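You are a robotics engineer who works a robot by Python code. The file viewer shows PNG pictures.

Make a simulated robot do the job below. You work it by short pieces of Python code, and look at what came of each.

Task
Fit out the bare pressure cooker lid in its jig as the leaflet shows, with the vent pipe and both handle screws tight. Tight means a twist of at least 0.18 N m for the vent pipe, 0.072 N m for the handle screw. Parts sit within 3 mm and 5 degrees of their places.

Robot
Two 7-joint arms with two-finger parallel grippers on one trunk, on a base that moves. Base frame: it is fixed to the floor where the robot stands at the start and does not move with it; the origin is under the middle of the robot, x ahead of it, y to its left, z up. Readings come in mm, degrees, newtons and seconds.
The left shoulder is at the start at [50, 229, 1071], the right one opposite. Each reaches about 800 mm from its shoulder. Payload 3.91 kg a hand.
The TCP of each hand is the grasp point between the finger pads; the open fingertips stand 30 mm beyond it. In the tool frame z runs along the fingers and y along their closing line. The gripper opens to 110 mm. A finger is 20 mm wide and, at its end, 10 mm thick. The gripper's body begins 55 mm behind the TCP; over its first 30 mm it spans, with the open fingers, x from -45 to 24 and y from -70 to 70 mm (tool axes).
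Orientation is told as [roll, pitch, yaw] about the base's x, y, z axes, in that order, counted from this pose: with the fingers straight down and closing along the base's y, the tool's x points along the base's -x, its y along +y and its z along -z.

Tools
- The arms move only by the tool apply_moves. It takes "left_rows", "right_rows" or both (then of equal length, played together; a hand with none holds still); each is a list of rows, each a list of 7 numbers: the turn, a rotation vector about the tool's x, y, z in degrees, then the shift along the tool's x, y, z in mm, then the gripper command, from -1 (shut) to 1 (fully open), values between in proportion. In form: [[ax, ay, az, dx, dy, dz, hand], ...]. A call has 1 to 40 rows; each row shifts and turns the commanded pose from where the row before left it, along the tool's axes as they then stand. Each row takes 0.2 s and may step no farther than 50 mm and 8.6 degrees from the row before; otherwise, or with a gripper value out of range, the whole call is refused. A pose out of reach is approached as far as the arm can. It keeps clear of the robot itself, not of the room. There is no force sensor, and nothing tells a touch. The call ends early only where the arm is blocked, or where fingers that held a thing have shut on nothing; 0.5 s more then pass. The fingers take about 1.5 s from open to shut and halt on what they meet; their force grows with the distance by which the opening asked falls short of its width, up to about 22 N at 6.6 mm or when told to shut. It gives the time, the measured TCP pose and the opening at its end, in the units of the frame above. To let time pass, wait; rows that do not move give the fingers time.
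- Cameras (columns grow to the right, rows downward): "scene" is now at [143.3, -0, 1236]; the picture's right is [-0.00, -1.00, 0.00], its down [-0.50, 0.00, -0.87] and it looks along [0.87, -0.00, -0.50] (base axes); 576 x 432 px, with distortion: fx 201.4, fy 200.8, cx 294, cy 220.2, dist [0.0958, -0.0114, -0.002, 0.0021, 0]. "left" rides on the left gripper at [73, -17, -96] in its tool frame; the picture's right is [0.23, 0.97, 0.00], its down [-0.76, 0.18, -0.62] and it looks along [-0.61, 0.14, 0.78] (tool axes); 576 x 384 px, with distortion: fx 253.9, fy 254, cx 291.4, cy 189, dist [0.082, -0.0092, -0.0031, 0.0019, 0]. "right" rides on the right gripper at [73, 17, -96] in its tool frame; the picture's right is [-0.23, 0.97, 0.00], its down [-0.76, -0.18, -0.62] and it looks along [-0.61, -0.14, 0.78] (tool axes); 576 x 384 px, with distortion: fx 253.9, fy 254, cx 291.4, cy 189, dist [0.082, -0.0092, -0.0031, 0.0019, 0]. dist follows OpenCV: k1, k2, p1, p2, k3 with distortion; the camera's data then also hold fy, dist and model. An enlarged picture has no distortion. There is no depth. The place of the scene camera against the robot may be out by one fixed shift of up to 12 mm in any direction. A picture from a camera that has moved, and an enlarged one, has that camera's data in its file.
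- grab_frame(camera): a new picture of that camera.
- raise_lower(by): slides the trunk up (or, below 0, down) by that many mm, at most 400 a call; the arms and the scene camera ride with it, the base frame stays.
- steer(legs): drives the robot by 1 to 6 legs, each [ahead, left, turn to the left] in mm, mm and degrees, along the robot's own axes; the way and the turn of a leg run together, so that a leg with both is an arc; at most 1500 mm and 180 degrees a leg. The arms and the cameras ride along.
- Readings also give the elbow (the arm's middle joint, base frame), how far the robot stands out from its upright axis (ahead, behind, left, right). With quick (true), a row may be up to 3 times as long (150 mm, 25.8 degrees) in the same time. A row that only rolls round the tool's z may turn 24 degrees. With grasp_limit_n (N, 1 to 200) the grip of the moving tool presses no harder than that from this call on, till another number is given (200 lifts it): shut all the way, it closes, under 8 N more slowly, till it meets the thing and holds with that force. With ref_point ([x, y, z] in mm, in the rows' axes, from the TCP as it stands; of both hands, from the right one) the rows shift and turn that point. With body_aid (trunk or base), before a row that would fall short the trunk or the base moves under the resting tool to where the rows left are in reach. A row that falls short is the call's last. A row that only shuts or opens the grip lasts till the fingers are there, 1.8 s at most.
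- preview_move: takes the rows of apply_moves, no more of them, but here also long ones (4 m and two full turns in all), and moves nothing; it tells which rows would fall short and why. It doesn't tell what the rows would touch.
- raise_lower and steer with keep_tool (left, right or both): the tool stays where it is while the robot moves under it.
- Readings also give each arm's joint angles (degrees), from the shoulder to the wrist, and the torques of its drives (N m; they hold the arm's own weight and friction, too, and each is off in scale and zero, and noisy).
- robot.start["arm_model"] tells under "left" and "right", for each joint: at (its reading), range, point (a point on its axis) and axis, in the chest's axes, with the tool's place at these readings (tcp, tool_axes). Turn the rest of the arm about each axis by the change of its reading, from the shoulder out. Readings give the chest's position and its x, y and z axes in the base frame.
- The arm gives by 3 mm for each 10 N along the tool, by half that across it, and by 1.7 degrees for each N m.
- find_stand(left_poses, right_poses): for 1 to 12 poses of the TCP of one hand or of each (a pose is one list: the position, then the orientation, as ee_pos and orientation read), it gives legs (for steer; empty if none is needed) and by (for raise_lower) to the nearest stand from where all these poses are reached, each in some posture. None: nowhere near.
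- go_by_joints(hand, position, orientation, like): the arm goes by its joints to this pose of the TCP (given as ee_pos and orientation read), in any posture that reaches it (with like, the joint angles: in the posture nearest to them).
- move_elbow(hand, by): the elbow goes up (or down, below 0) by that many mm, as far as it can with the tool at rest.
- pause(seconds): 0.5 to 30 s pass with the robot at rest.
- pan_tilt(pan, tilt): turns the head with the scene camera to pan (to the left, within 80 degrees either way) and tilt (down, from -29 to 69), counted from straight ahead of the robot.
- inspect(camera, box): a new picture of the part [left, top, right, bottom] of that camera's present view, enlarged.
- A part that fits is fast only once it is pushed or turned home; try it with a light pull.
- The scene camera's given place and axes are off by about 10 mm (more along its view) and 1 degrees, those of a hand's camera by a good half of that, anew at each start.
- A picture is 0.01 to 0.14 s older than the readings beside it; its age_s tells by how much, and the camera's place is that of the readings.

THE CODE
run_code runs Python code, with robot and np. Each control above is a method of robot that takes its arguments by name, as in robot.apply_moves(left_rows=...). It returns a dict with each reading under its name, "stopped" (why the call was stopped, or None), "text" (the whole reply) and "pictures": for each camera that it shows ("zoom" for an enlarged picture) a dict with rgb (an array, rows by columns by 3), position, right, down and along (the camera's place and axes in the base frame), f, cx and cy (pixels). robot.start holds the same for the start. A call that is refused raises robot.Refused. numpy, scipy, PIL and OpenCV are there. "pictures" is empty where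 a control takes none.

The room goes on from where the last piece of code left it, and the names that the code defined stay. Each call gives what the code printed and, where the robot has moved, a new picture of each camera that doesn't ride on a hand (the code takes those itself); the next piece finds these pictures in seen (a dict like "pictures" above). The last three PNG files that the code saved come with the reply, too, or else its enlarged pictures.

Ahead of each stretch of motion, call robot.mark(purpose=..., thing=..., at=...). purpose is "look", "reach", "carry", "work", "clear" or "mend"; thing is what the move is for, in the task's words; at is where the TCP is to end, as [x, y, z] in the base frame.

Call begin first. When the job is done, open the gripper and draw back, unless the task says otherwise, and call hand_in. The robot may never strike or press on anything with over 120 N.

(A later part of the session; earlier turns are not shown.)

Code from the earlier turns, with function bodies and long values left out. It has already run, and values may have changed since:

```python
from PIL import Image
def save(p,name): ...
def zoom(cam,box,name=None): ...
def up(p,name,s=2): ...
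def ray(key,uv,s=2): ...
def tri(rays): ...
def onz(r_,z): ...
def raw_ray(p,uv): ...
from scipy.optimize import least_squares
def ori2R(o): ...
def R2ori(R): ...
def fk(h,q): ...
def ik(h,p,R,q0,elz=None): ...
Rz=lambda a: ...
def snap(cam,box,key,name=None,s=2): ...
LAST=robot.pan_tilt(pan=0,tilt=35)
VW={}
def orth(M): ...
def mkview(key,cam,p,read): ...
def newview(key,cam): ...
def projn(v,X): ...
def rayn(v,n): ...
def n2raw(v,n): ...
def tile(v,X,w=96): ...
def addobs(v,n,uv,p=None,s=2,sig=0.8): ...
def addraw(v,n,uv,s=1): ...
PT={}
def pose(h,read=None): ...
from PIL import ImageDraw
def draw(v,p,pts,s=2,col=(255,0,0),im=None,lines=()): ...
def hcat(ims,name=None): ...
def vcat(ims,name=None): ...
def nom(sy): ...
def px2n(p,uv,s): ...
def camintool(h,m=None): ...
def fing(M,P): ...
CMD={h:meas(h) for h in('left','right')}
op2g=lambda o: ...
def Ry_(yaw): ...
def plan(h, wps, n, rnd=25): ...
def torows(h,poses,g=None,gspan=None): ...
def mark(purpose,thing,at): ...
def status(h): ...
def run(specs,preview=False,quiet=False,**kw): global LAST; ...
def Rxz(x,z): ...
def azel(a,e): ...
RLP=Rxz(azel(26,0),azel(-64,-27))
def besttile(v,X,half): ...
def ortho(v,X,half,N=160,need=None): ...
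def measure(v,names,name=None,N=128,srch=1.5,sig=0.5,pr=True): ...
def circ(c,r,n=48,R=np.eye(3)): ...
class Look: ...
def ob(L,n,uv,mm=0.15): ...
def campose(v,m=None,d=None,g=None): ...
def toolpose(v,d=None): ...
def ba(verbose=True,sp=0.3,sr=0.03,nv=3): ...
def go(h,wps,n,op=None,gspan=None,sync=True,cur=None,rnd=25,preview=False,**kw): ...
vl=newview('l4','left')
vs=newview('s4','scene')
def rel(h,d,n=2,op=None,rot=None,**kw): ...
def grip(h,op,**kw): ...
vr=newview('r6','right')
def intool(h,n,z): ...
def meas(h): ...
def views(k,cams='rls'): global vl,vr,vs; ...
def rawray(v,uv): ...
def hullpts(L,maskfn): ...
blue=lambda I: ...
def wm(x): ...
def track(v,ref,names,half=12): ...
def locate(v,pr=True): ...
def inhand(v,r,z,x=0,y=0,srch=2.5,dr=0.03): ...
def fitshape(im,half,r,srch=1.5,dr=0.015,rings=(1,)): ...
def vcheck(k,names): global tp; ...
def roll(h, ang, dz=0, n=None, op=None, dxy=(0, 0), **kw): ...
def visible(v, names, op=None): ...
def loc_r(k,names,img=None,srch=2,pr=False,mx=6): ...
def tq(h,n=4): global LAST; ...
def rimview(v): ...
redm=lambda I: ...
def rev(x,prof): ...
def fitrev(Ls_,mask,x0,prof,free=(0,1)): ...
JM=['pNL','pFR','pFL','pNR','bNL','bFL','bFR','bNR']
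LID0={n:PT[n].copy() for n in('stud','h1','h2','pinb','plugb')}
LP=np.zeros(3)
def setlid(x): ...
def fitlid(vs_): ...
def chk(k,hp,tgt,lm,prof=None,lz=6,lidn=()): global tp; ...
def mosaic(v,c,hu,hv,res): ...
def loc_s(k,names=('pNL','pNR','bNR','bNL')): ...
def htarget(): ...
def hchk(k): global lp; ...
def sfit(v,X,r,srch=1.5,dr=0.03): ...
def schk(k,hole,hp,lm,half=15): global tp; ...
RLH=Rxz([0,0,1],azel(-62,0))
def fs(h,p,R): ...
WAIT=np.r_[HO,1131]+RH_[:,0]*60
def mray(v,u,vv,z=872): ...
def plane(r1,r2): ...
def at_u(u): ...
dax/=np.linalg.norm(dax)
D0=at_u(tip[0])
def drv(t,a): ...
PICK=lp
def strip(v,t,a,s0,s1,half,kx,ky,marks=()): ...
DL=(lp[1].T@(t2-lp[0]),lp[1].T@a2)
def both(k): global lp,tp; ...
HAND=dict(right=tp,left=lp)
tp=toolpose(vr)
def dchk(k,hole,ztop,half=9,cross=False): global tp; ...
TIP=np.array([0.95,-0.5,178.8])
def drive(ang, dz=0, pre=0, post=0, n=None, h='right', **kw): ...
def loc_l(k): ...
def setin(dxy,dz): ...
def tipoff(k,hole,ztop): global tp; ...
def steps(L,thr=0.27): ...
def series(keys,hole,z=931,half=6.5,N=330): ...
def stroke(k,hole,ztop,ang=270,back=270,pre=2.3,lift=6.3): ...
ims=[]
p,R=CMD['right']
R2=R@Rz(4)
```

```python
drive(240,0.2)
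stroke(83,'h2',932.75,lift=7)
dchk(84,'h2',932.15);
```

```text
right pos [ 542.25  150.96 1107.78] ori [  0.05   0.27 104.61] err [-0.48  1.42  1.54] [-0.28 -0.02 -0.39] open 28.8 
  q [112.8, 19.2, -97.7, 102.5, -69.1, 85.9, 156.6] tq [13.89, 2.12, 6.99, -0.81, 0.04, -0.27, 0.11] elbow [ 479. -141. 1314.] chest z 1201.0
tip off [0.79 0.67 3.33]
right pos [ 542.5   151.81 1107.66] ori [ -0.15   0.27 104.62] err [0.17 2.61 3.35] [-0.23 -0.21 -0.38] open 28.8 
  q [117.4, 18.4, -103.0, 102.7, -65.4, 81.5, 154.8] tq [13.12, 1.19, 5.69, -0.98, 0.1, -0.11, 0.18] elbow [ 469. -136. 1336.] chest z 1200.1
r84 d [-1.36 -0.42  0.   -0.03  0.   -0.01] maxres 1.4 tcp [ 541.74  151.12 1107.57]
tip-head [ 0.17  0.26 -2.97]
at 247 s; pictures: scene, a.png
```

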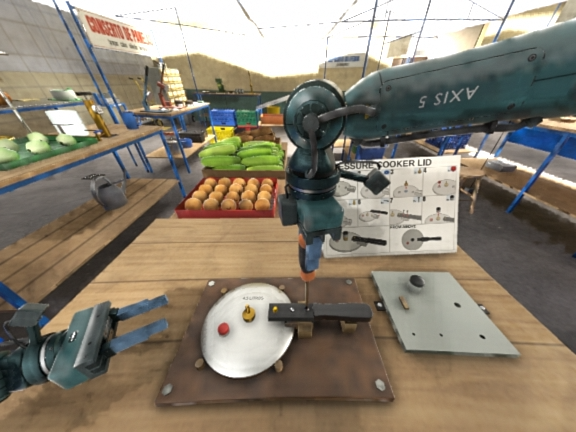

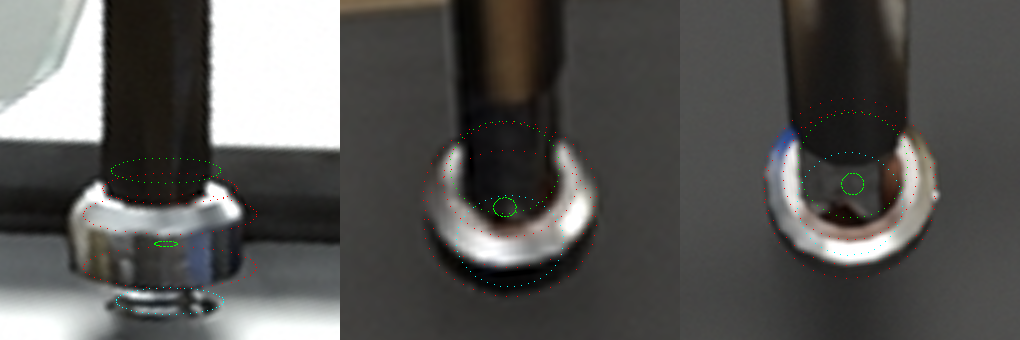

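```python
PT['h2']=PT['h2']+[0.2,0.45,0]
for k,z in((85,932.15),(86,931.55)):
    stroke(k,'h2',z,lift=6.5)
    assert LAST['right_joint torques'][6]<0.3
stroke(87,'h2',930.95,ang=0,lift=6.5)
print(steps([225,45],0.28))
dchk(88,'h2',930.35);
```

```text
tip off [0.04 0.71 1.44]
right pos [ 542.34  151.86 1106.59] ori [  0.01   0.36 104.65] err [0.02 3.01 2.82] [-0.35 -0.08 -0.35] open 28.8 
  q [115.6, 18.6, -101.0, 102.6, -67.0, 83.2, 155.6] tq [13.03, 1.15, 6.01, -0.87, 0.03, -0.15, 0.18] elbow [ 474. -138. 1328.] chest z 1200.5
tip off [0.33 0.92 2.28]
right pos [ 541.17  150.79 1105.87] ori [ -0.21   0.14 104.64] err [-0.99  2.4   3.49] [-0.08 -0.24 -0.36] open 28.8 
  q [113.5, 19.4, -98.7, 103.0, -68.7, 84.8, 156.4] tq [13.22, 2.14, 6.23, -0.64, 0.03, -0.2, 0.14] elbow [ 478. -140. 1319.] chest z 1200.0
tip off [0.45 0.48 2.2 ]
225 0.12 28.8 -0.1 5.5
270 0.16 28.8 -0.5 5.1
False
r88 d [ 0.45 -0.61 -0.24 -0.05  0.03  0.06] maxres 0.7 tcp [ 541.45  150.88 1105.8 ]
tip-head [-0.12 -0.04 -2.95]
at 269 s; pictures: scene, a.png
```

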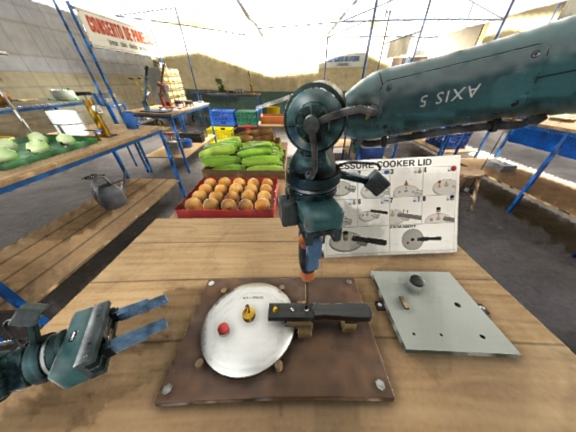

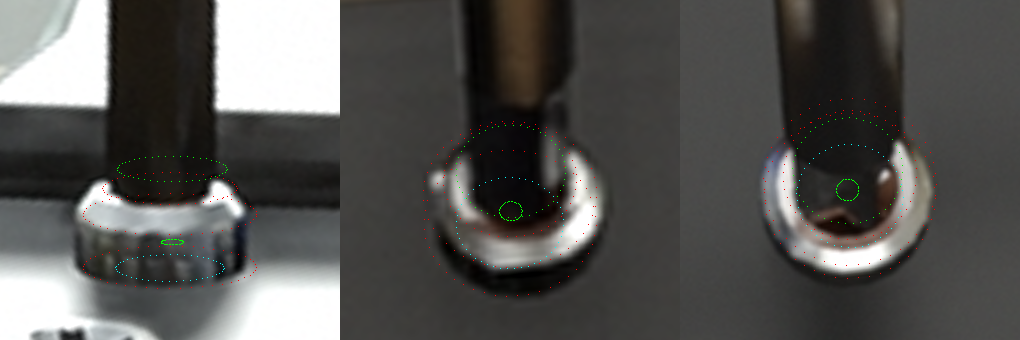

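```python
stroke(89,'h2',930.35,ang=0,lift=10,pre=3.5)
print(steps([90,22,14,10,10,10,10,10],0.31),tq('right',1))
dchk(90,'h2',930.15);print(R2ori(tp[1]))
```

```text
tip off [-0.08  0.53  5.23]
Traceback (most recent call last):
  File "code118", line 2, in <module>
    stroke(89,'h2',930.35,ang=0,lift=10,pre=3.5)
    ~~~~~~^^^^^^^^^^^^^^^^^^^^^^^^^^^^^^^^^^^^^^
  File "code108", line 4, in stroke
    e=tipoff(k,hole,ztop);assert np.hypot(*e[:2])<2 and 0<e[2]<4.5
                                 ^^^^^^^^^^^^^^^^^^^^^^^^^^^^^^^^^
AssertionError
at 272 s; pictures: scene, 1200_zoom.png, 1201_zoom.png
```

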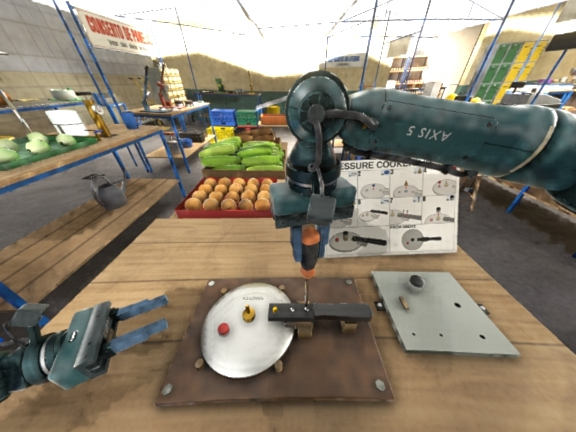

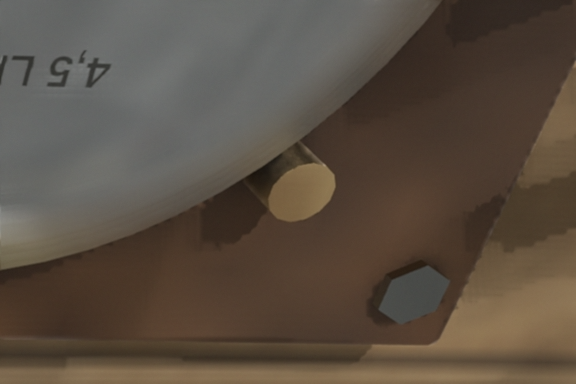

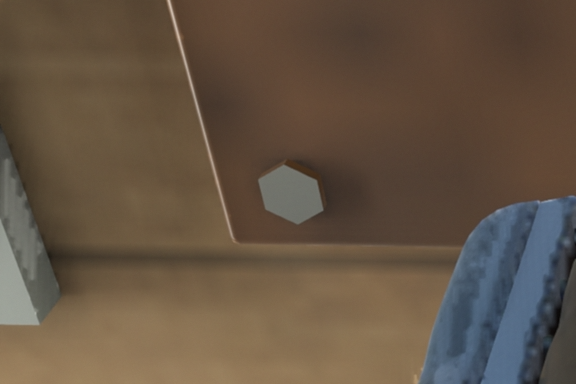

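```python
setin([0,-0.25],5.23+2.9+4)
print(steps([90,22,14,10,10,10,10,10],0.31),tq('right',1))
dchk(90,'h2',930.15);print(R2ori(tp[1]))
```

```text
90 0.14 28.8 0.0 6.9
112 0.04 28.8 0.0 7.1
126 0.22 28.8 0.1 7.0
136 0.26 28.8 0.3 7.0
146 0.32 28.8 0.4 7.1
True [0.35]
r90 d [-0.71 -0.28 -0.4  -0.05  0.07  0.01] maxres 1.9 tcp [ 541.86  148.85 1105.39]
tip-head [-0.72 -0.81 -3.16]
[   0.24   -0.2  -130.76]
at 278 s; pictures: scene, a.png
```

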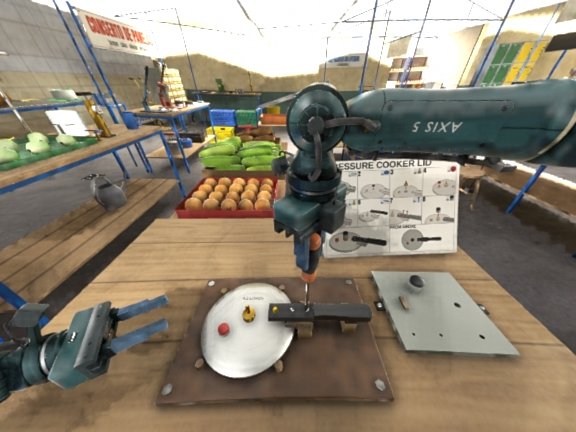

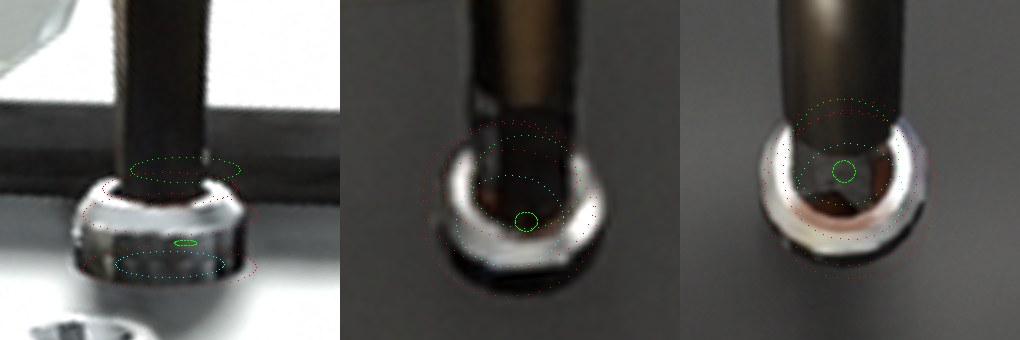

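```python
mark('carry','the screwdriver',HAND['right'][0])
p,R=CMD['right'];R2=R@Rz(-0.7)
run({'right':([(p+[0,0,z],R2) for z in(2,5,8,11,16,22,26)],)})
dchk(91,'h2',930.15);
ims=[]
for n in('h1','h2'):
    X=np.r_[PT[n][:2],930.15];print(sfit(vr,X,3.551,2,.015));I=Image.fromarray(ortho(vr,X,5,330));d_=ImageDraw.Draw(I)
    for a_ in range(0,360,10):
        c,s_=np.cos(np.radians(a_)),np.sin(np.radians(a_));r0=140 if a_%90 else 120
        d_.line([165-r0*s_,165-r0*c,165-150*s_,165-150*c],fill=(255,0,0))
    ims.append(I)
hcat(ims+[Look(vl,[543,165,928],14,330,1.8).im],'a.png');
```

```text
right pos [ 542.74  149.52 1128.37] ori [   0.12   -0.12 -130.53] err [0.32 3.45 3.74] [-0.17 -0.01 -0.23] open 28.8 
  q [107.2, 19.8, -88.0, 101.4, -72.6, 94.5, 33.2] tq [14.66, 1.12, 7.54, -0.91, 0.0, -0.13, 0.09] elbow [ 486. -143. 1292.] chest z 1200.9
r91 d [ 0.29 -0.23 -0.14  0.    0.02 -0.  ] maxres 1.1 tcp [ 542.08  149.25 1128.33]
tip-head [-0.71 -0.05 19.78]
[ 0.86 -1.92  3.58]
[ 2.72 -1.47  3.49]
at 279 s; pictures: scene, a.png
```

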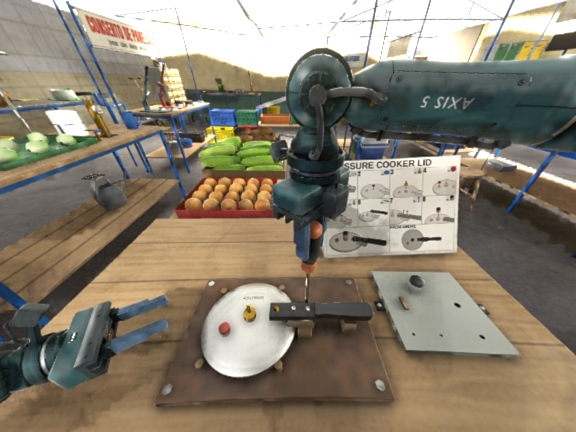

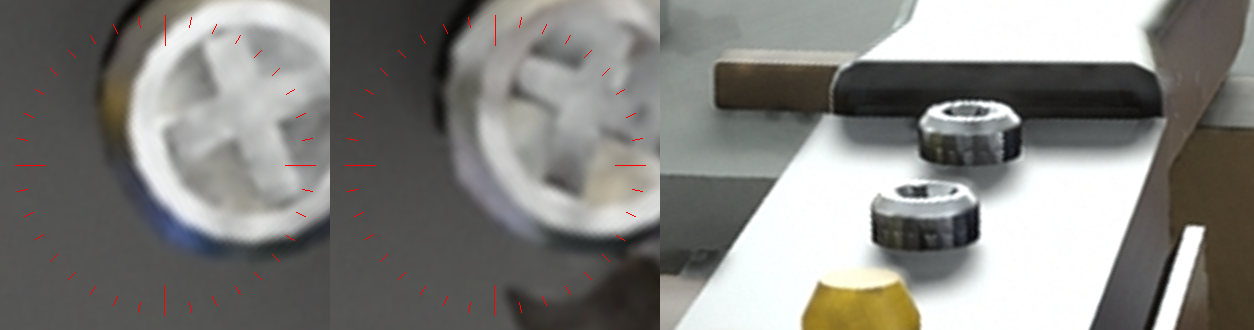

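```python
def lidscan():
    out=[]
    for n,dz,r in(('stud',None,2.5),('h1',930.15,3.551),('h2',930.15,3.551)):
        X=np.r_[PT[n][:2],dz or 943];f_=sfit(vs,X,r,2,.015);out.append(X[:2]+f_[:2]);print(n,f_,end=' ')
    o=np.array(out);s=least_squares(lambda x:(np.array([(LID0['stud']+np.r_[x[:2],0]+Rz(x[2])@(LID0[n]-LID0['stud']))[:2] for n in('stud','h1','h2')])-o).ravel(),LP.copy())
    setlid(s.x);print('\nlid',LP,s.fun)
setlid(LP+[1.5,-2.4,0]);lidscan()
L=Look(vs,[543,240,895],125,560,1.25);M=Look(vl,[543,290,895],75,560,1.25)
for Q in(L,M): Q.dots(circ(np.r_[PT['stud'][:2],943],2.5)).dots(circ(PT['plugb'],10.4),(0,255,0))
hcat([L.im,M.im],'a.png')
```

```text
stud [0.7  0.03 2.5 ] h1 [ 1.02 -0.16  3.54] h2 [ 1.12 -0.25  3.55] 
lid [ 2.39 -4.44 -0.49] [ 0.   -0.16 -0.    0.03 -0.    0.13]
at 279 s; pictures: a.png
```

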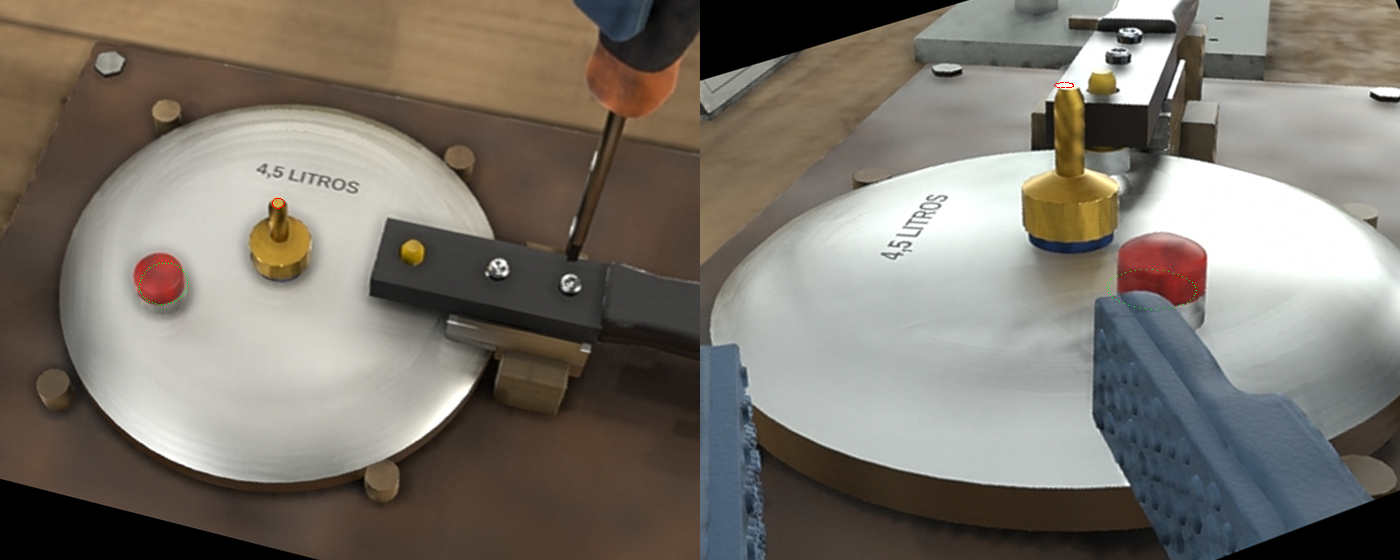

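```python
print({n:(PT[n],round(np.hypot(*(PT[n]-LID0['stud'])[:2])-7,1),round(np.hypot(*(PT[n]-PT['stud'])[:2])-7,1)) for n in('pNL','pFL','pFR','pNR')})
def loc_l(k,img=None):
    views(k,'l');locate(vl,False);im=measure(vl,['bNR','bFR','bFL'],img,srch=4,N=96,pr=False);locate(vl);return im
im=loc_l(91)
Ls=[Look(vl,np.r_[PT[n][:2],z],8,260) for n,z in(('stud',943),('pinb',932.2),('h1',930.15),('h2',930.15))]
for L,(n,z,r) in zip(Ls,(('stud',943,2.5),('pinb',932.2,3),('h1',930.15,3.55),('h2',930.15,3.55))): L.dots(circ(np.r_[PT[n][:2],z],r))
for n,z,r in(('stud',943,2.5),('pinb',932.2,3),('h1',930.15,3.551),('h2',930.15,3.551)):
    try: print(n,sfit(vr,np.r_[PT[n][:2],z],r,2,.015))
    except Exception as ex: print(n,'-')
Ms=[Look(v,PT[n]-[0,0,5],20,300) for v,n in((vs,'pFR'),(vs,'pNR'),(vs,'pNL'),(vr,'pNR'))]
vcat([hcat([L.im for L in Ls]+[im]),hcat([L.im for L in Ms])],'a.png')
```

```text
{'pNL': (array([462.48, 349.87, 890.16]), np.float64(101.3), np.float64(106.1)), 'pFL': (array([615.71, 353.7 , 890.15]), np.float64(101.3), np.float64(103.0)), 'pFR': (array([625.72, 207.52, 890.14]), np.float64(101.5), np.float64(96.8)), 'pNR': (array([459.64, 203.38, 890.16]), np.float64(101.6), np.float64(100.5))}
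l91 d [-0.2   1.16 -1.02  0.02  0.04 -0.03] maxres 1.6 tcp [515.8  452.38 948.97]
stud -
pinb [-1.44  0.1   3.06]
h1 [-1.22 -0.07  3.6 ]
h2 [-0.82 -0.19  3.57]
at 279 s; pictures: a.png
```

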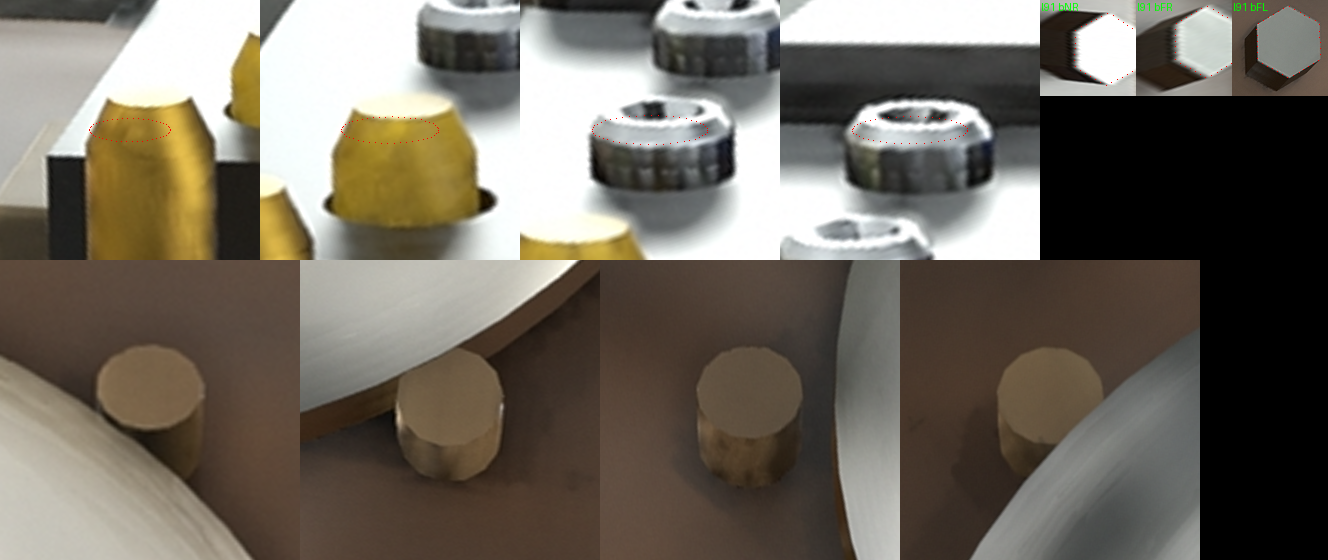

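```python
c0=LID0['stud'][:2]; c1=PT['stud'][:2]+[-1.2,0.4]
def rim(L,c,z0=876,r=100):
    return L.dots(circ(np.r_[c,z0],r,360),(0,255,0)).dots(circ(np.r_[c,z0+8],r,360))
v0=VW['s37']
A=[rim(Look(v0,PT['pNR']+[0,15,-8],22,300,1.4,fresh=False),LID0['stud'][:2]+[1.3,-0.1]),rim(Look(vs,PT['pNR']+[0,15,-8],22,300,1.4),c1),rim(Look(vs,[535,150,890],26,300,1.8),c1)]
B=[rim(Look(vl,np.r_[c1+100*azel(a_,0)[:2],880],14,300,1.5),c1) for a_ in(15,100,172)]
vcat([hcat([L.im for L in A]),hcat([L.im for L in B])],'a.png')
```

```text
at 279 s; pictures: a.png
```

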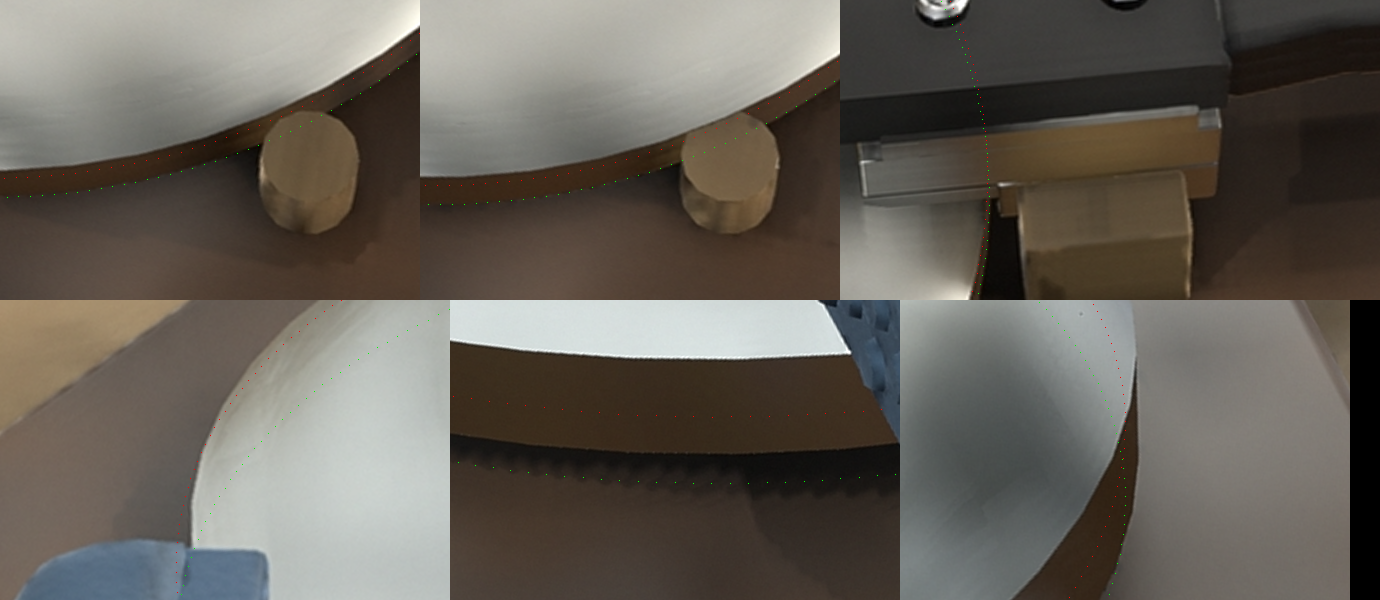

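```python
CMD['right']=tp;CMD['left']=toolpose(vl)
pr,Rr=HAND['right'];pl,Rl=HAND['left'];pr=pr-[0,0,1.5]
SP=dict(right=(plan('right',[(pr+[0,0,2],Rr)],26),),left=(plan('left',[(pl-Rl[:,2]*100,Rl),(pl-Rl[:,2]*55,Rl)],26,20),op2g(48)))
t=robot.preview_move(**{h+'_rows':torows(h,*sp) for h,sp in SP.items()})['text'];print(t)
assert t.startswith('every')
mark('carry','the screwdriver',pr)
run(SP)
views(92,'rl');locate(vl);locate(vr,False);measure(vr,visible(vr,JM)[:3],srch=2.5,pr=False);locate(vr);tp=toolpose(vr);lp=toolpose(vl)
t3=tp[0]+tp[1]@TIP;a3=tp[0]+tp[1]@[0.15,0,10]-t3;a3/=np.linalg.norm(a3)
Look(vl,t3+a3*140,60,400,1.2).dots(drv(t3-a3*1.5,a3),(0,255,0)).im.save('a.png')
```

```text
every row is in reach
right pos [ 594.91  239.48 1129.81] ori [ 0.29 -0.66 28.18] err [1.06 0.17 0.08] [0.05 0.04 0.  ] open 28.8 
  q [99.6, 1.0, -80.4, 76.0, -83.1, 101.0, -131.6] tq [15.6, 1.85, 7.33, 0.51, -0.09, -0.21, 0.07] elbow [ 505.  -41. 1255.] chest z 1201.0
left pos [ 559.45  305.13 1084.15] ori [ 32.45  89.92 150.39] err [-0.28  0.43 -0.34] [0.   0.02 0.06] open 48.5 
  q [22.5, 70.1, -39.9, 128.0, -21.5, 13.5, -92.9] tq [6.83, 5.5, 5.82, 2.37, 0.27, 0.14, 0.16] elbow [ 259.  683. 1096.] chest z 1201.0
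l92 d [ 0.56  0.08  0.55 -0.02 -0.04  0.04] maxres 0.0 tcp [ 559.57  305.12 1084.21]
r92 d [-1.24 -0.24 -0.51  0.01  0.03 -0.02] maxres 2.0 tcp [ 593.79  239.36 1129.28]
at 285 s; pictures: scene, a.png
```

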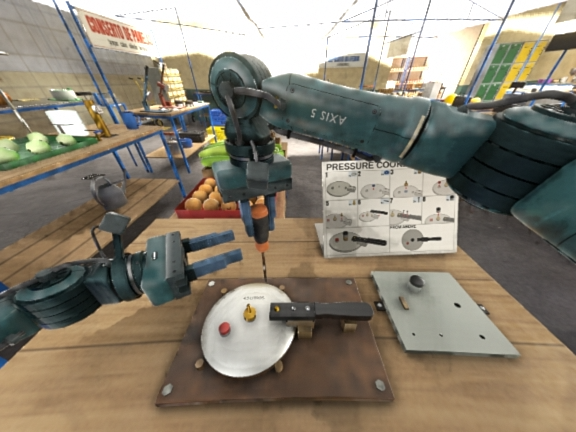

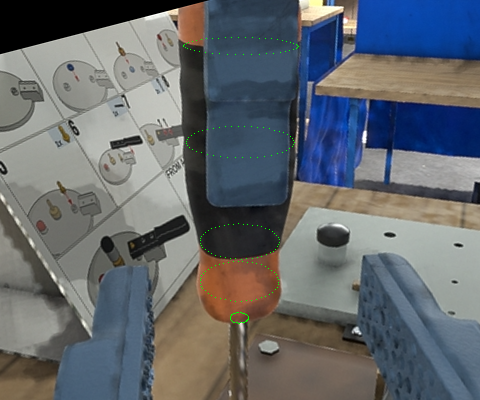

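```python
mark('reach','the screwdriver',pl)
go('left',[(pl+[0,0,0.3],Rl)],7,cur=lp,op=42,gspan=(.6,1))
grip('left',0,grasp_limit_n=200)
assert 27<LAST['left_opening']<34
mark('clear','the screwdriver',WAIT)
grip('right',48,quiet=True)
go('right',[(tp[0]+tp[1][:,0]*58,tp[1])],5,cur=tp)
views(93,'l');locate(vl);lp=toolpose(vl);loc_s(93,('pNL','pNR','bNL','bNR'))
t_,a_=lp[0]+lp[1]@DL[0],lp[1]@DL[1]
hcat([Look(vs,t_+a_*60,70,400,0.6).dots(drv(t_,a_),(0,255,0)).im,Look(vl,t_+a_*150,65,400,1).dots(drv(t_,a_),(0,255,0)).im],'a.png')
```

```text
left pos [ 584.67  255.99 1085.2 ] ori [-105.05   89.84   12.85] err [-0.77 -0.09  0.48] [-0.   -0.21  0.02] open 41.1 
  q [43.2, 62.1, -60.4, 124.7, -29.5, 5.3, -84.7] tq [8.11, 4.17, 6.25, 2.6, 0.16, 0.07, 0.13] elbow [ 318.  668. 1090.] chest z 1201.0
left pos [ 584.92  256.16 1085.14] ori [-103.6    89.79   14.37] err [-0.53  0.08  0.42] [ 0.01 -0.26  0.1 ] open 31.0 
  q [43.2, 62.1, -60.5, 124.7, -29.5, 5.3, -84.7] tq [8.55, 3.3, 6.3, 2.76, 0.17, 0.2, 0.13] elbow [ 318.  668. 1090.] chest z 1201.0
right pos [ 541.81  211.83 1129.02] ori [ 0.26 -0.92 28.19] err [-0.84 -0.16  0.35] [ 0.1  -0.3   0.05] open 48.2 
  q [99.2, 8.1, -78.8, 93.2, -80.6, 101.2, -121.2] tq [14.16, 2.22, 7.3, -0.06, 0.01, -0.12, 0.16] elbow [ 506.  -82. 1256.] chest z 1201.0
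l93 d [ 0.23  1.21  0.27 -0.01 -0.01  0.  ] maxres 0.0 tcp [ 584.73  256.38 1084.65]
at 290 s; pictures: scene, a.png
```

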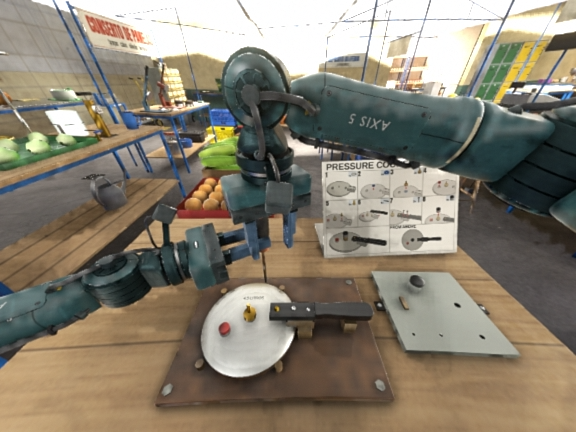

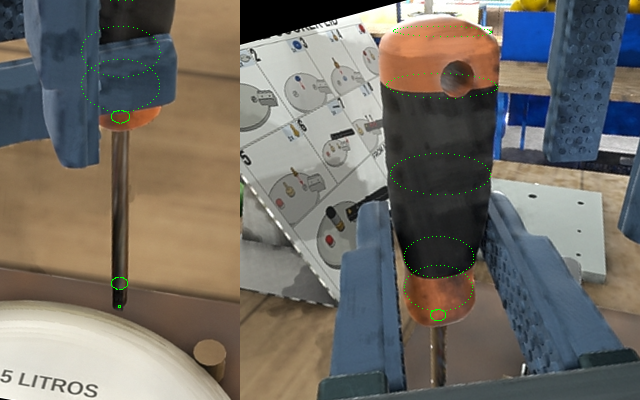

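```python
CMD['left']=lp;CMD['right']=meas('right')
pk,Rk=PICK
lps=plan('left',[(lp[0]-RLH[:,2]*45+[0,0,8],RLH),(pk+[0,0,62],Rk),(pk+[0,0,4],Rk)],27,22)
HG=np.array([544.5,107,968.])
rps=[CMD['right']]*5+plan('right',[(HG+[0,0,25],Ry_(-89)),(HG,Ry_(-89))],22,15)
SP=dict(left=(lps,),right=(rps,))
t=robot.preview_move(**{h+'_rows':torows(h,*sp) for h,sp in SP.items()})['text'];print(t)
assert t.startswith('every')
mark('carry','the screwdriver',pk)
run(SP)
views(94,'rl');locate(vl);lp=toolpose(vl);loc_s(94,('pNL','pNR','bNL','bNR'))
locate(vr,False);im=measure(vr,visible(vr,JM)[:3],srch=2.5,N=96);locate(vr);tp=toolpose(vr)
t_,a_=lp[0]+lp[1]@DL[0],lp[1]@DL[1];print(t_-D0,t_+160*a_-D0-160*dax)
lidscan()
hcat([Look(vs,t_+a_*60,50,384,1.4).dots(drv(t_,a_),(0,255,0)).im,Image.fromarray(vr['raw']['rgb'])],'a.png')
```

```text
every row is in reach
left pos [693.65 648.23 896.05] ori [  0.12   3.53 177.22] err [ 0.84  0.21 -0.58] [-0.18  0.04  0.01] open 31.0 
  q [81.0, 54.8, -98.0, 57.5, -86.0, 70.6, -0.3] tq [14.66, 1.9, 5.52, -0.57, 0.05, 0.19, 0.22] elbow [ 392.  644. 1167.] chest z 1200.3
right pos [544.54 106.07 967.4 ] ori [ -0.3   -0.1  -88.87] err [ 0.04 -0.93 -0.6 ] [-0.1   0.3   0.13] open 48.2 
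  q [87.6, 28.0, -95.1, 109.5, -93.8, 84.9, -9.3] tq [14.4, 1.37, 7.69, 1.61, 0.0, -0.09, 0.12] elbow [ 483. -186. 1184.] chest z 1200.3
l94 d [ 0.92 -0.45 -0.15  0.01  0.02 -0.01] maxres 0.0 tcp [693.62 648.27 896.06]
r94 bFR(0.10,0.04,r6.98) 
r94 d [ 0.49  0.24  0.19 -0.    0.    0.04] maxres 0.1 tcp [544.5  106.02 967.4 ]
[0.83 0.93 2.83] [ 0.79 -0.47  2.26]
stud [-0.02  0.17  2.5 ] h1 [-0.    0.01  3.53] h2 [ 0.01 -0.13  3.56] 
lid [ 2.38 -4.42 -0.48] [ 0.   -0.15  0.    0.   -0.    0.14]
at 296 s; pictures: scene, a.png
```

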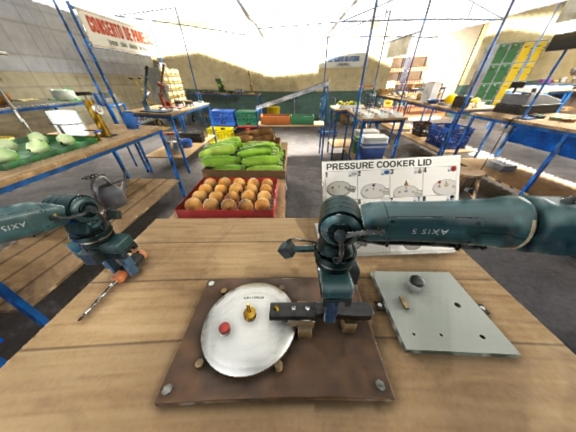

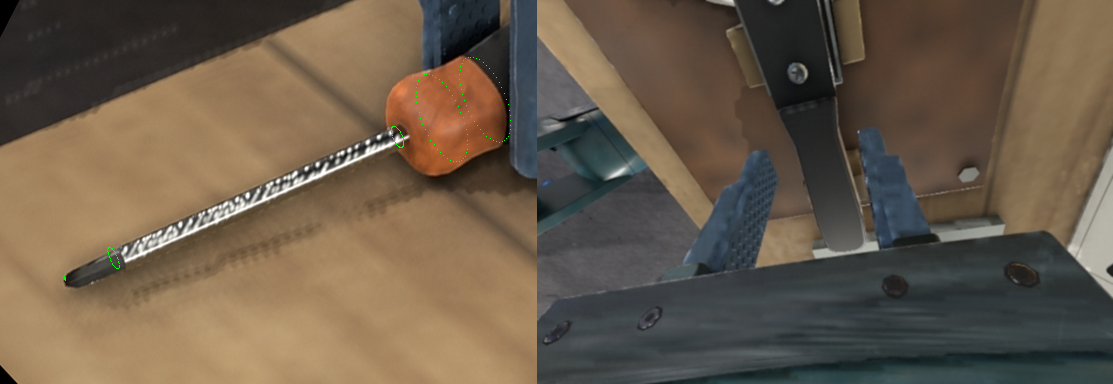

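```python
print(PT['h2'],sfit(vr,np.r_[PT['h2'][:2],931.2],3.551,2,.015))
rel('left',[0,0,-3.0],2,quiet=True)
PLP4=np.array([520,520,985.])
mark('clear','the screwdriver',PLP4)
grip('left',50,quiet=True)
p,R=meas('left')
go('left',[(p+[0,0,65],R),(PLP4,RLP)],18,rnd=25)
im=loc_l(95);loc_s(95,('pNL','pNR','bNL','bNR'))
hcat([Look(vs,D0+dax*100,60,320,1.8).dots(drv(D0,dax),(0,255,0)).im,rim(Look(vl,np.r_[c1+100*azel(110,0)[:2],880],14,320,1.5),c1).im,im],'a.png')
```

```text
[545.4  146.79 911.84] [-0.5  -0.41  3.55]
left pos [518.84 519.71 984.5 ] ori [  63.16    0.02 -153.89] err [-1.16 -0.29 -0.5 ] [-0.13 -0.09  0.11] open 49.8 
  q [69.0, 97.6, -96.1, 108.5, -19.2, 45.9, -11.7] tq [4.13, 3.55, 6.33, 0.3, 0.57, 0.45, 0.18] elbow [ 180.  711. 1206.] chest z 1200.2
l95 d [ 1.07 -0.34  0.85  0.11 -0.05  0.02] maxres 1.1 tcp [519.26 519.99 984.51]
at 301 s; pictures: scene, a.png
```

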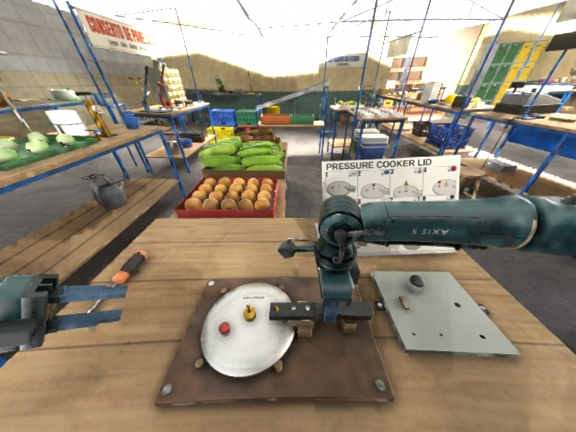

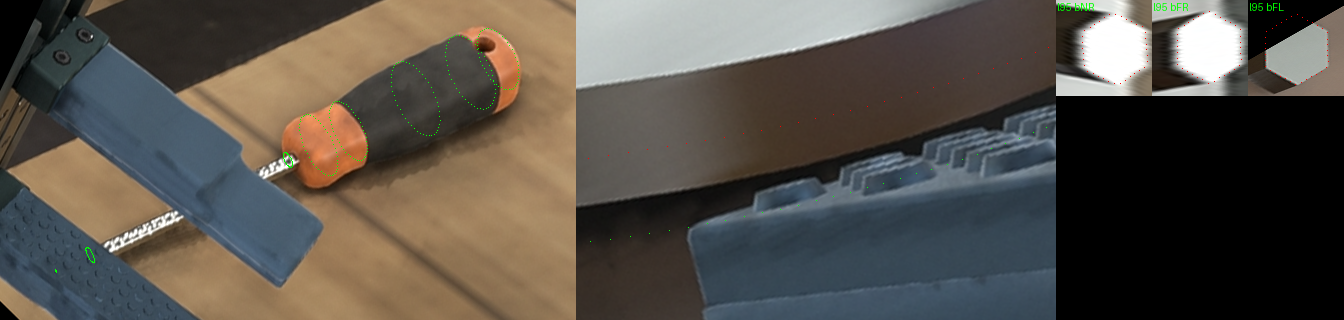

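```python
G2=np.array([545.5,107,946.5])
mark('mend','the lid in its jig',G2+[-0.8,4.2,-1])
go('right',[(G2,Ry_(-89))],5,cur=tp,op=40,gspan=(.4,1),quiet=True)
grip('right',0,grasp_limit_n=14)
rel('right',[-0.6,4.3,-0.8],4)
def lidtri(k):
    global tp
    loc_l(k);loc_s(k,('pNL','pNR','bNL','bNR'));views(k,'r');locate(vr,False);measure(vr,visible(vr,JM)[:3],srch=2.5,pr=False);locate(vr);tp=toolpose(vr)
    lidscan()
    P_=(('stud',943,2.5),('pinb',932.2,3),('h2',930.15,3.55))
    hcat([Look(vl,np.r_[PT[n][:2],z],8,260).dots(circ(np.r_[PT[n][:2],z],r)).im for n,z,r in P_]+[rim(Look(vl,np.r_[PT['stud'][:2]+100*azel(110,0)[:2],880],14,260,1.5),PT['stud'][:2]).im],'a.png')
setlid([0.7,-0.8,-0.3]);lidtri(96)
```

```text
right pos [545.56 107.43 946.55] ori [  0.22  -0.07 -88.93] err [0.06 0.43 0.05] [-0.06 -0.22  0.07] open 32.6 
  q [85.5, 27.6, -96.7, 108.7, -96.8, 83.1, -9.3] tq [13.98, 1.3, 7.25, 1.49, -0.06, -0.22, 0.12] elbow [ 482. -183. 1176.] chest z 1200.2
right pos [544.86 111.06 946.29] ori [  0.15  -0.18 -89.  ] err [-0.04 -0.24  0.59] [-0.18 -0.16 -0.  ] open 32.6 
  q [85.4, 26.8, -96.6, 108.4, -96.8, 83.2, -8.7] tq [13.99, 0.56, 7.78, 1.77, -0.01, -0.69, 0.09] elbow [ 483. -180. 1176.] chest z 1200.2
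l96 d [-0.29  0.15  1.38 -0.07 -0.02 -0.11] maxres 2.1 tcp [519.71 519.94 985.03]
r96 d [ 1.66  0.73  0.02 -0.01 -0.03  0.06] maxres 0.2 tcp [545.   111.14 946.2 ]
stud [-0.14  0.11  2.52] h1 [0.32 0.37 3.57] h2 [0.4  0.43 3.56] 
lid [ 0.56 -0.5  -0.04] [ 0.    0.18 -0.03 -0.06  0.03 -0.12]
at 305 s; pictures: scene, a.png
```

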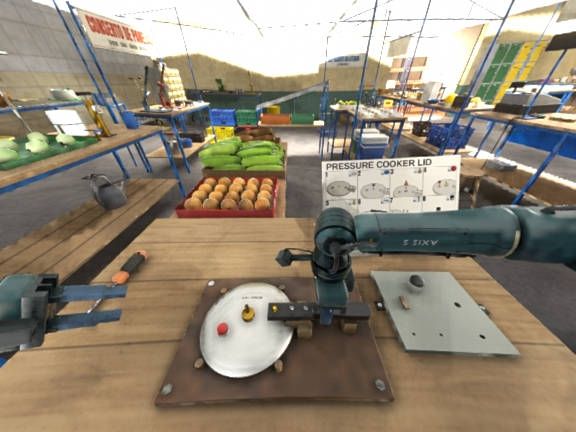

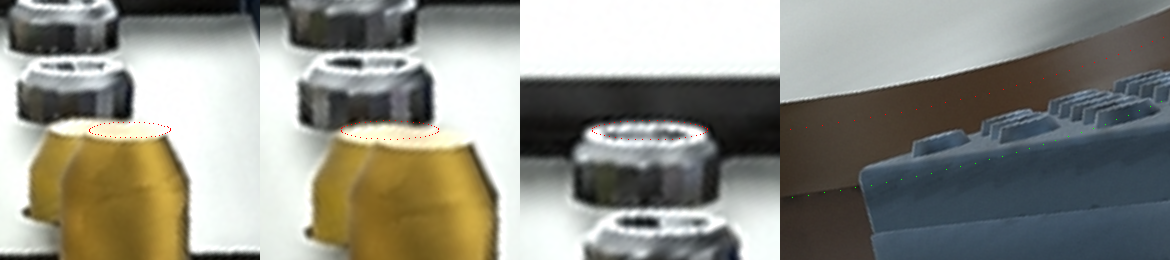

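```python
mark('clear','the lid in its jig',[545,111,985])
grip('right',46,quiet=True)
Wt=np.array([647.,-136,873.7]);p=tp[0]
mark('reach','the pressure weight',[647,-136,921])
go('right',[(p+[0,0,40],Ry_(-89)),((Wt[0],Wt[1],980),Ry_(-89)),((Wt[0],Wt[1],955),Ry_(-89))],15,op=50,cur=tp,rnd=16)
views(97,'r');locate(vr);loc_s(97,('pNR','bNR','bFR'));loc_l(97)
WP=[(15,0),(15,23),(17,23),(17,34),(7,40)]
Ls=[Look(v,Wt+[0,0,20],28,400,0.9).dots(rev(Wt,WP),(0,255,0)) for v in(vr,vs,vl)]
Cs=[Look(vr,PT[n],8,200) for n in('tFR',)]
hcat([L.im for L in Ls+Cs],'a.png');lidscan()
```

```text
right pos [ 646.55 -134.34  953.68] ori [  0.1    0.06 -88.97] err [-0.45  1.66 -1.32] [ 0.06 -0.1   0.03] open 50.5 
  q [85.9, 54.3, -94.3, 90.9, -92.5, 82.3, -54.0] tq [13.71, 0.97, 7.32, 0.73, -0.14, -0.27, 0.12] elbow [ 396. -297. 1183.] chest z 1200.9
r97 d [ 0.94 -0.14  0.32  0.03 -0.    0.04] maxres 0.0 tcp [ 646.6  -134.3   953.64]
l97 d [-0.25  0.24  1.27 -0.07 -0.02 -0.12] maxres 2.2 tcp [519.68 520.16 984.95]
stud [ 0.04 -0.13  2.5 ] h1 [0.03 0.16 3.55] h2 [-0.01  0.19  3.56] 
lid [ 0.6  -0.43 -0.05] [-0.    0.21 -0.01 -0.09  0.01 -0.11]
at 308 s; pictures: scene, a.png
```

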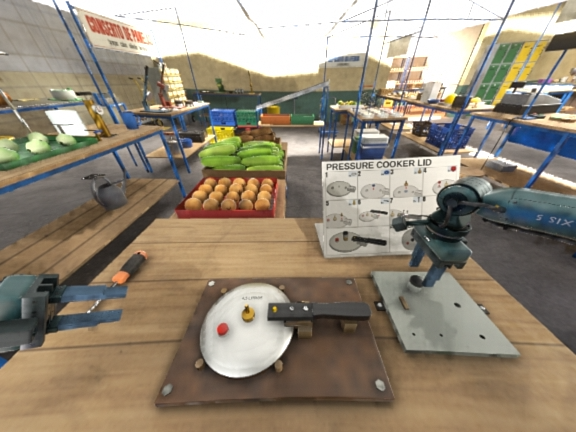

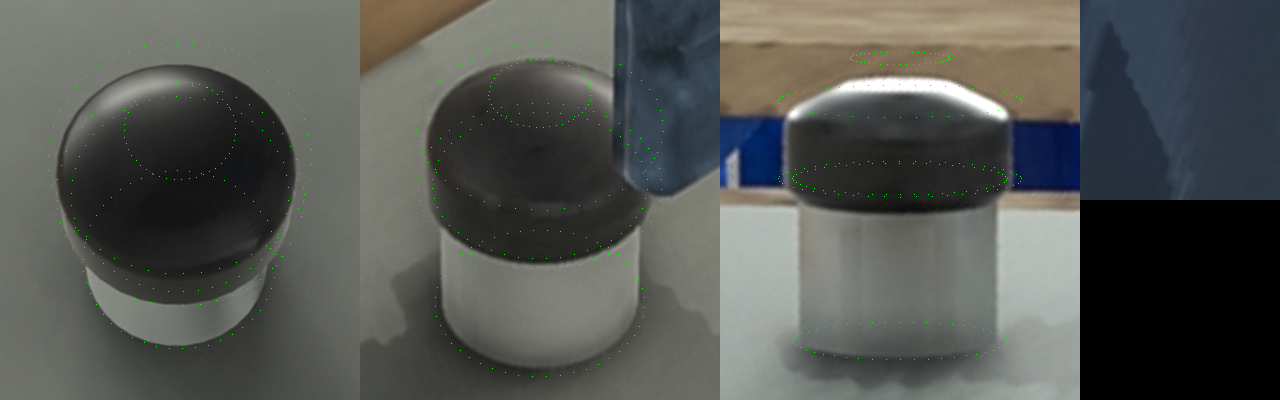

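```python
WP=[(14,0),(16,21),(16,32),(8,36)];Wt=np.array([647.2,-136,873.7])
go('right',[((Wt[0],Wt[1],919),Ry_(-89))],6,op=42,gspan=(.4,1),cur=toolpose(vr),quiet=True)
grip('right',0,grasp_limit_n=14)
views(98,'r');locate(vr);tp=toolpose(vr);loc_l(98)
WH=tp[1].T@(Wt-tp[0]);print(WH);WH[1]=0;X=tp[0]+tp[1]@WH
hcat([Look(v,Wt+[0,0,18],26,420,1).dots(rev(X,WP),(0,255,0)).pads(tp,LAST['right_opening']+1.8,(255,0,0)).im for v in(vr,vl)],'a.png')
```

```text
right pos [ 647.91 -136.85  919.45] ori [  0.04   0.04 -88.94] err [ 0.71 -0.85  0.45] [ 0.04 -0.03  0.06] open 31.2 
  q [82.3, 53.4, -95.3, 89.1, -94.5, 78.4, -54.6] tq [14.17, 1.48, 7.45, 1.18, -0.02, -0.18, 0.15] elbow [ 400. -294. 1173.] chest z 1200.9
r98 d [ 0.77  0.53  0.75 -0.02 -0.04  0.02] maxres 0.0 tcp [ 648.01 -136.9   919.47]
l98 d [-0.28  0.25  1.35 -0.07 -0.02 -0.11] maxres 2.1 tcp [519.66 520.17 985.02]
[ 0.87 -0.8  45.77]
at 311 s; pictures: scene, a.png
```

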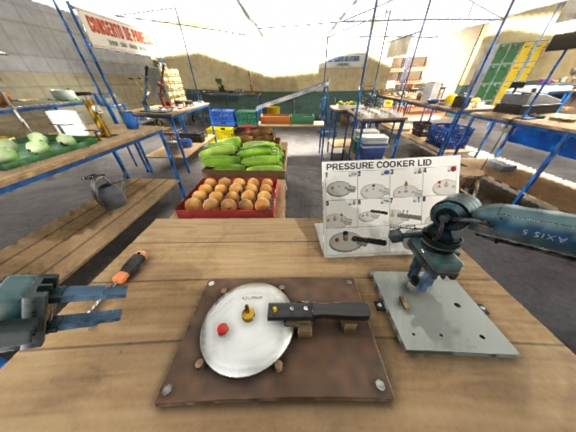

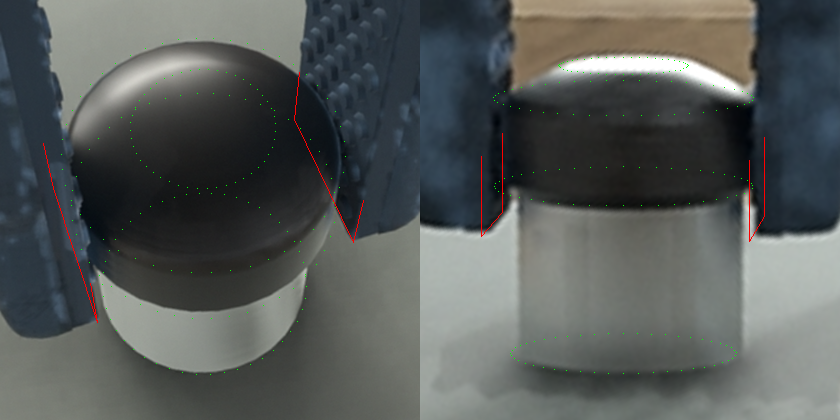

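```python
WH=np.array([0.8,0,45.8]);Rw=Ry_(-89)
VT=np.r_[PT['stud'][:2],943.];T=VT+[0,0,5]-Rw@WH;p=tp[0]
mark('carry','the pressure weight',T-[0,0,27])
go('right',[((p[0],p[1],995),Rw),((T[0],T[1],1010),Rw),(T,Rw)],21,cur=tp,rnd=16)
def wchk(k,half=22):
    global tp
    tp=loc_r(k,JM,None,srch=2.5,mx=4);loc_l(k)
    X=tp[0]+tp[1]@WH;print('weight-vent',X-VT)
    hcat([Look(v,VT+[0,0,-2],half*s,420,1.1).dots(rev(X,WP),(0,255,0)).dots(circ(VT,2.5)).dots(circ(VT-[0,0,27],13.4)).im for v,s in((vl,1),(vr,1.25))],'a.png')
    return X-VT
e=wchk(99)
```

```text
right pos [542.35 273.9  993.66] ori [  0.05  -0.05 -88.98] err [ 0.72 -0.12 -0.14] [-0.05 -0.05  0.02] open 31.2 
  q [89.7, -2.4, -92.7, 85.1, -90.1, 87.3, -3.4] tq [14.75, 1.2, 7.79, 1.01, -0.07, -0.26, 0.18] elbow [ 510.  -23. 1197.] chest z 1200.6
['pFR'] r99 d [-0.23 -0.07  0.45  0.02 -0.01  0.03] maxres 1.8 tcp [541.4  273.55 993.64]
l99 d [-0.33  0.2   1.39 -0.07 -0.02 -0.12] maxres 2.2 tcp [519.64 520.21 984.95]
weight-vent [-0.22 -0.53  4.84]
at 316 s; pictures: scene, a.png
```

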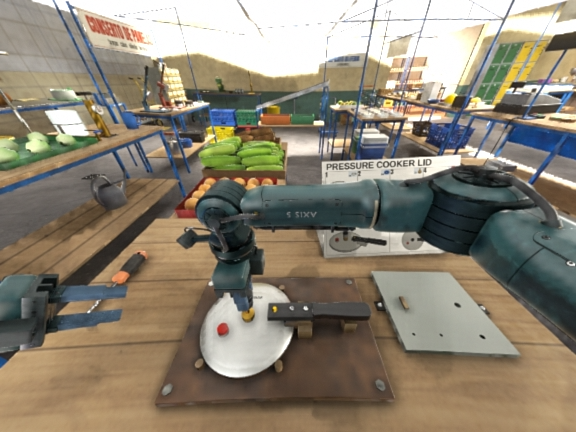

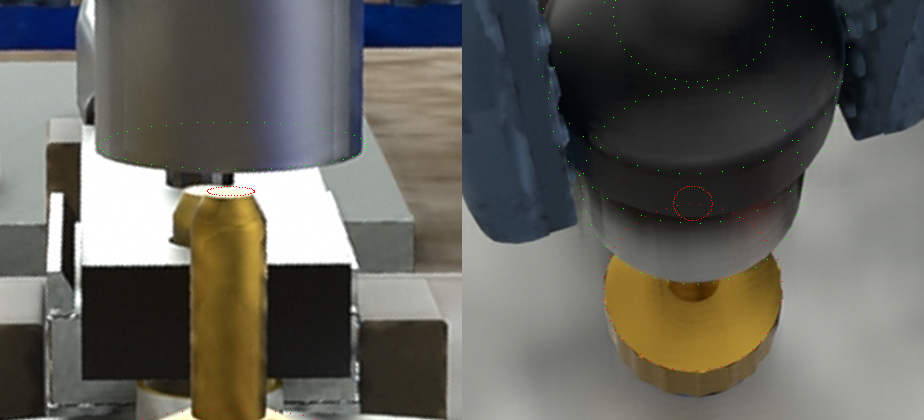

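```python
p,R=CMD['right']
run({'right':([(p+[0.15,0.4,-z],R) for z in(2,4,5.5,7,9.5,13,17,20,21)],)})
e=wchk(100,26)
```

```text
right pos [542.51 274.17 972.36] ori [  0.03  -0.01 -88.92] err [ 0.73 -0.25 -0.44] [-0.01 -0.03  0.08] open 31.2 
  q [87.8, -2.7, -94.5, 84.6, -91.8, 85.4, -3.6] tq [14.9, 0.31, 7.82, 0.94, -0.1, -0.29, 0.11] elbow [ 510.  -28. 1186.] chest z 1200.6
['pFR'] r100 d [-0.03 -0.45  0.3  -0.01 -0.02 -0.  ] maxres 1.5 tcp [541.72 273.75 972.43]
l100 d [-0.26  0.25  1.35 -0.08 -0.03 -0.12] maxres 2.2 tcp [519.67 520.16 984.93]
weight-vent [  0.08  -0.29 -16.37]
at 318 s; pictures: scene, a.png
```

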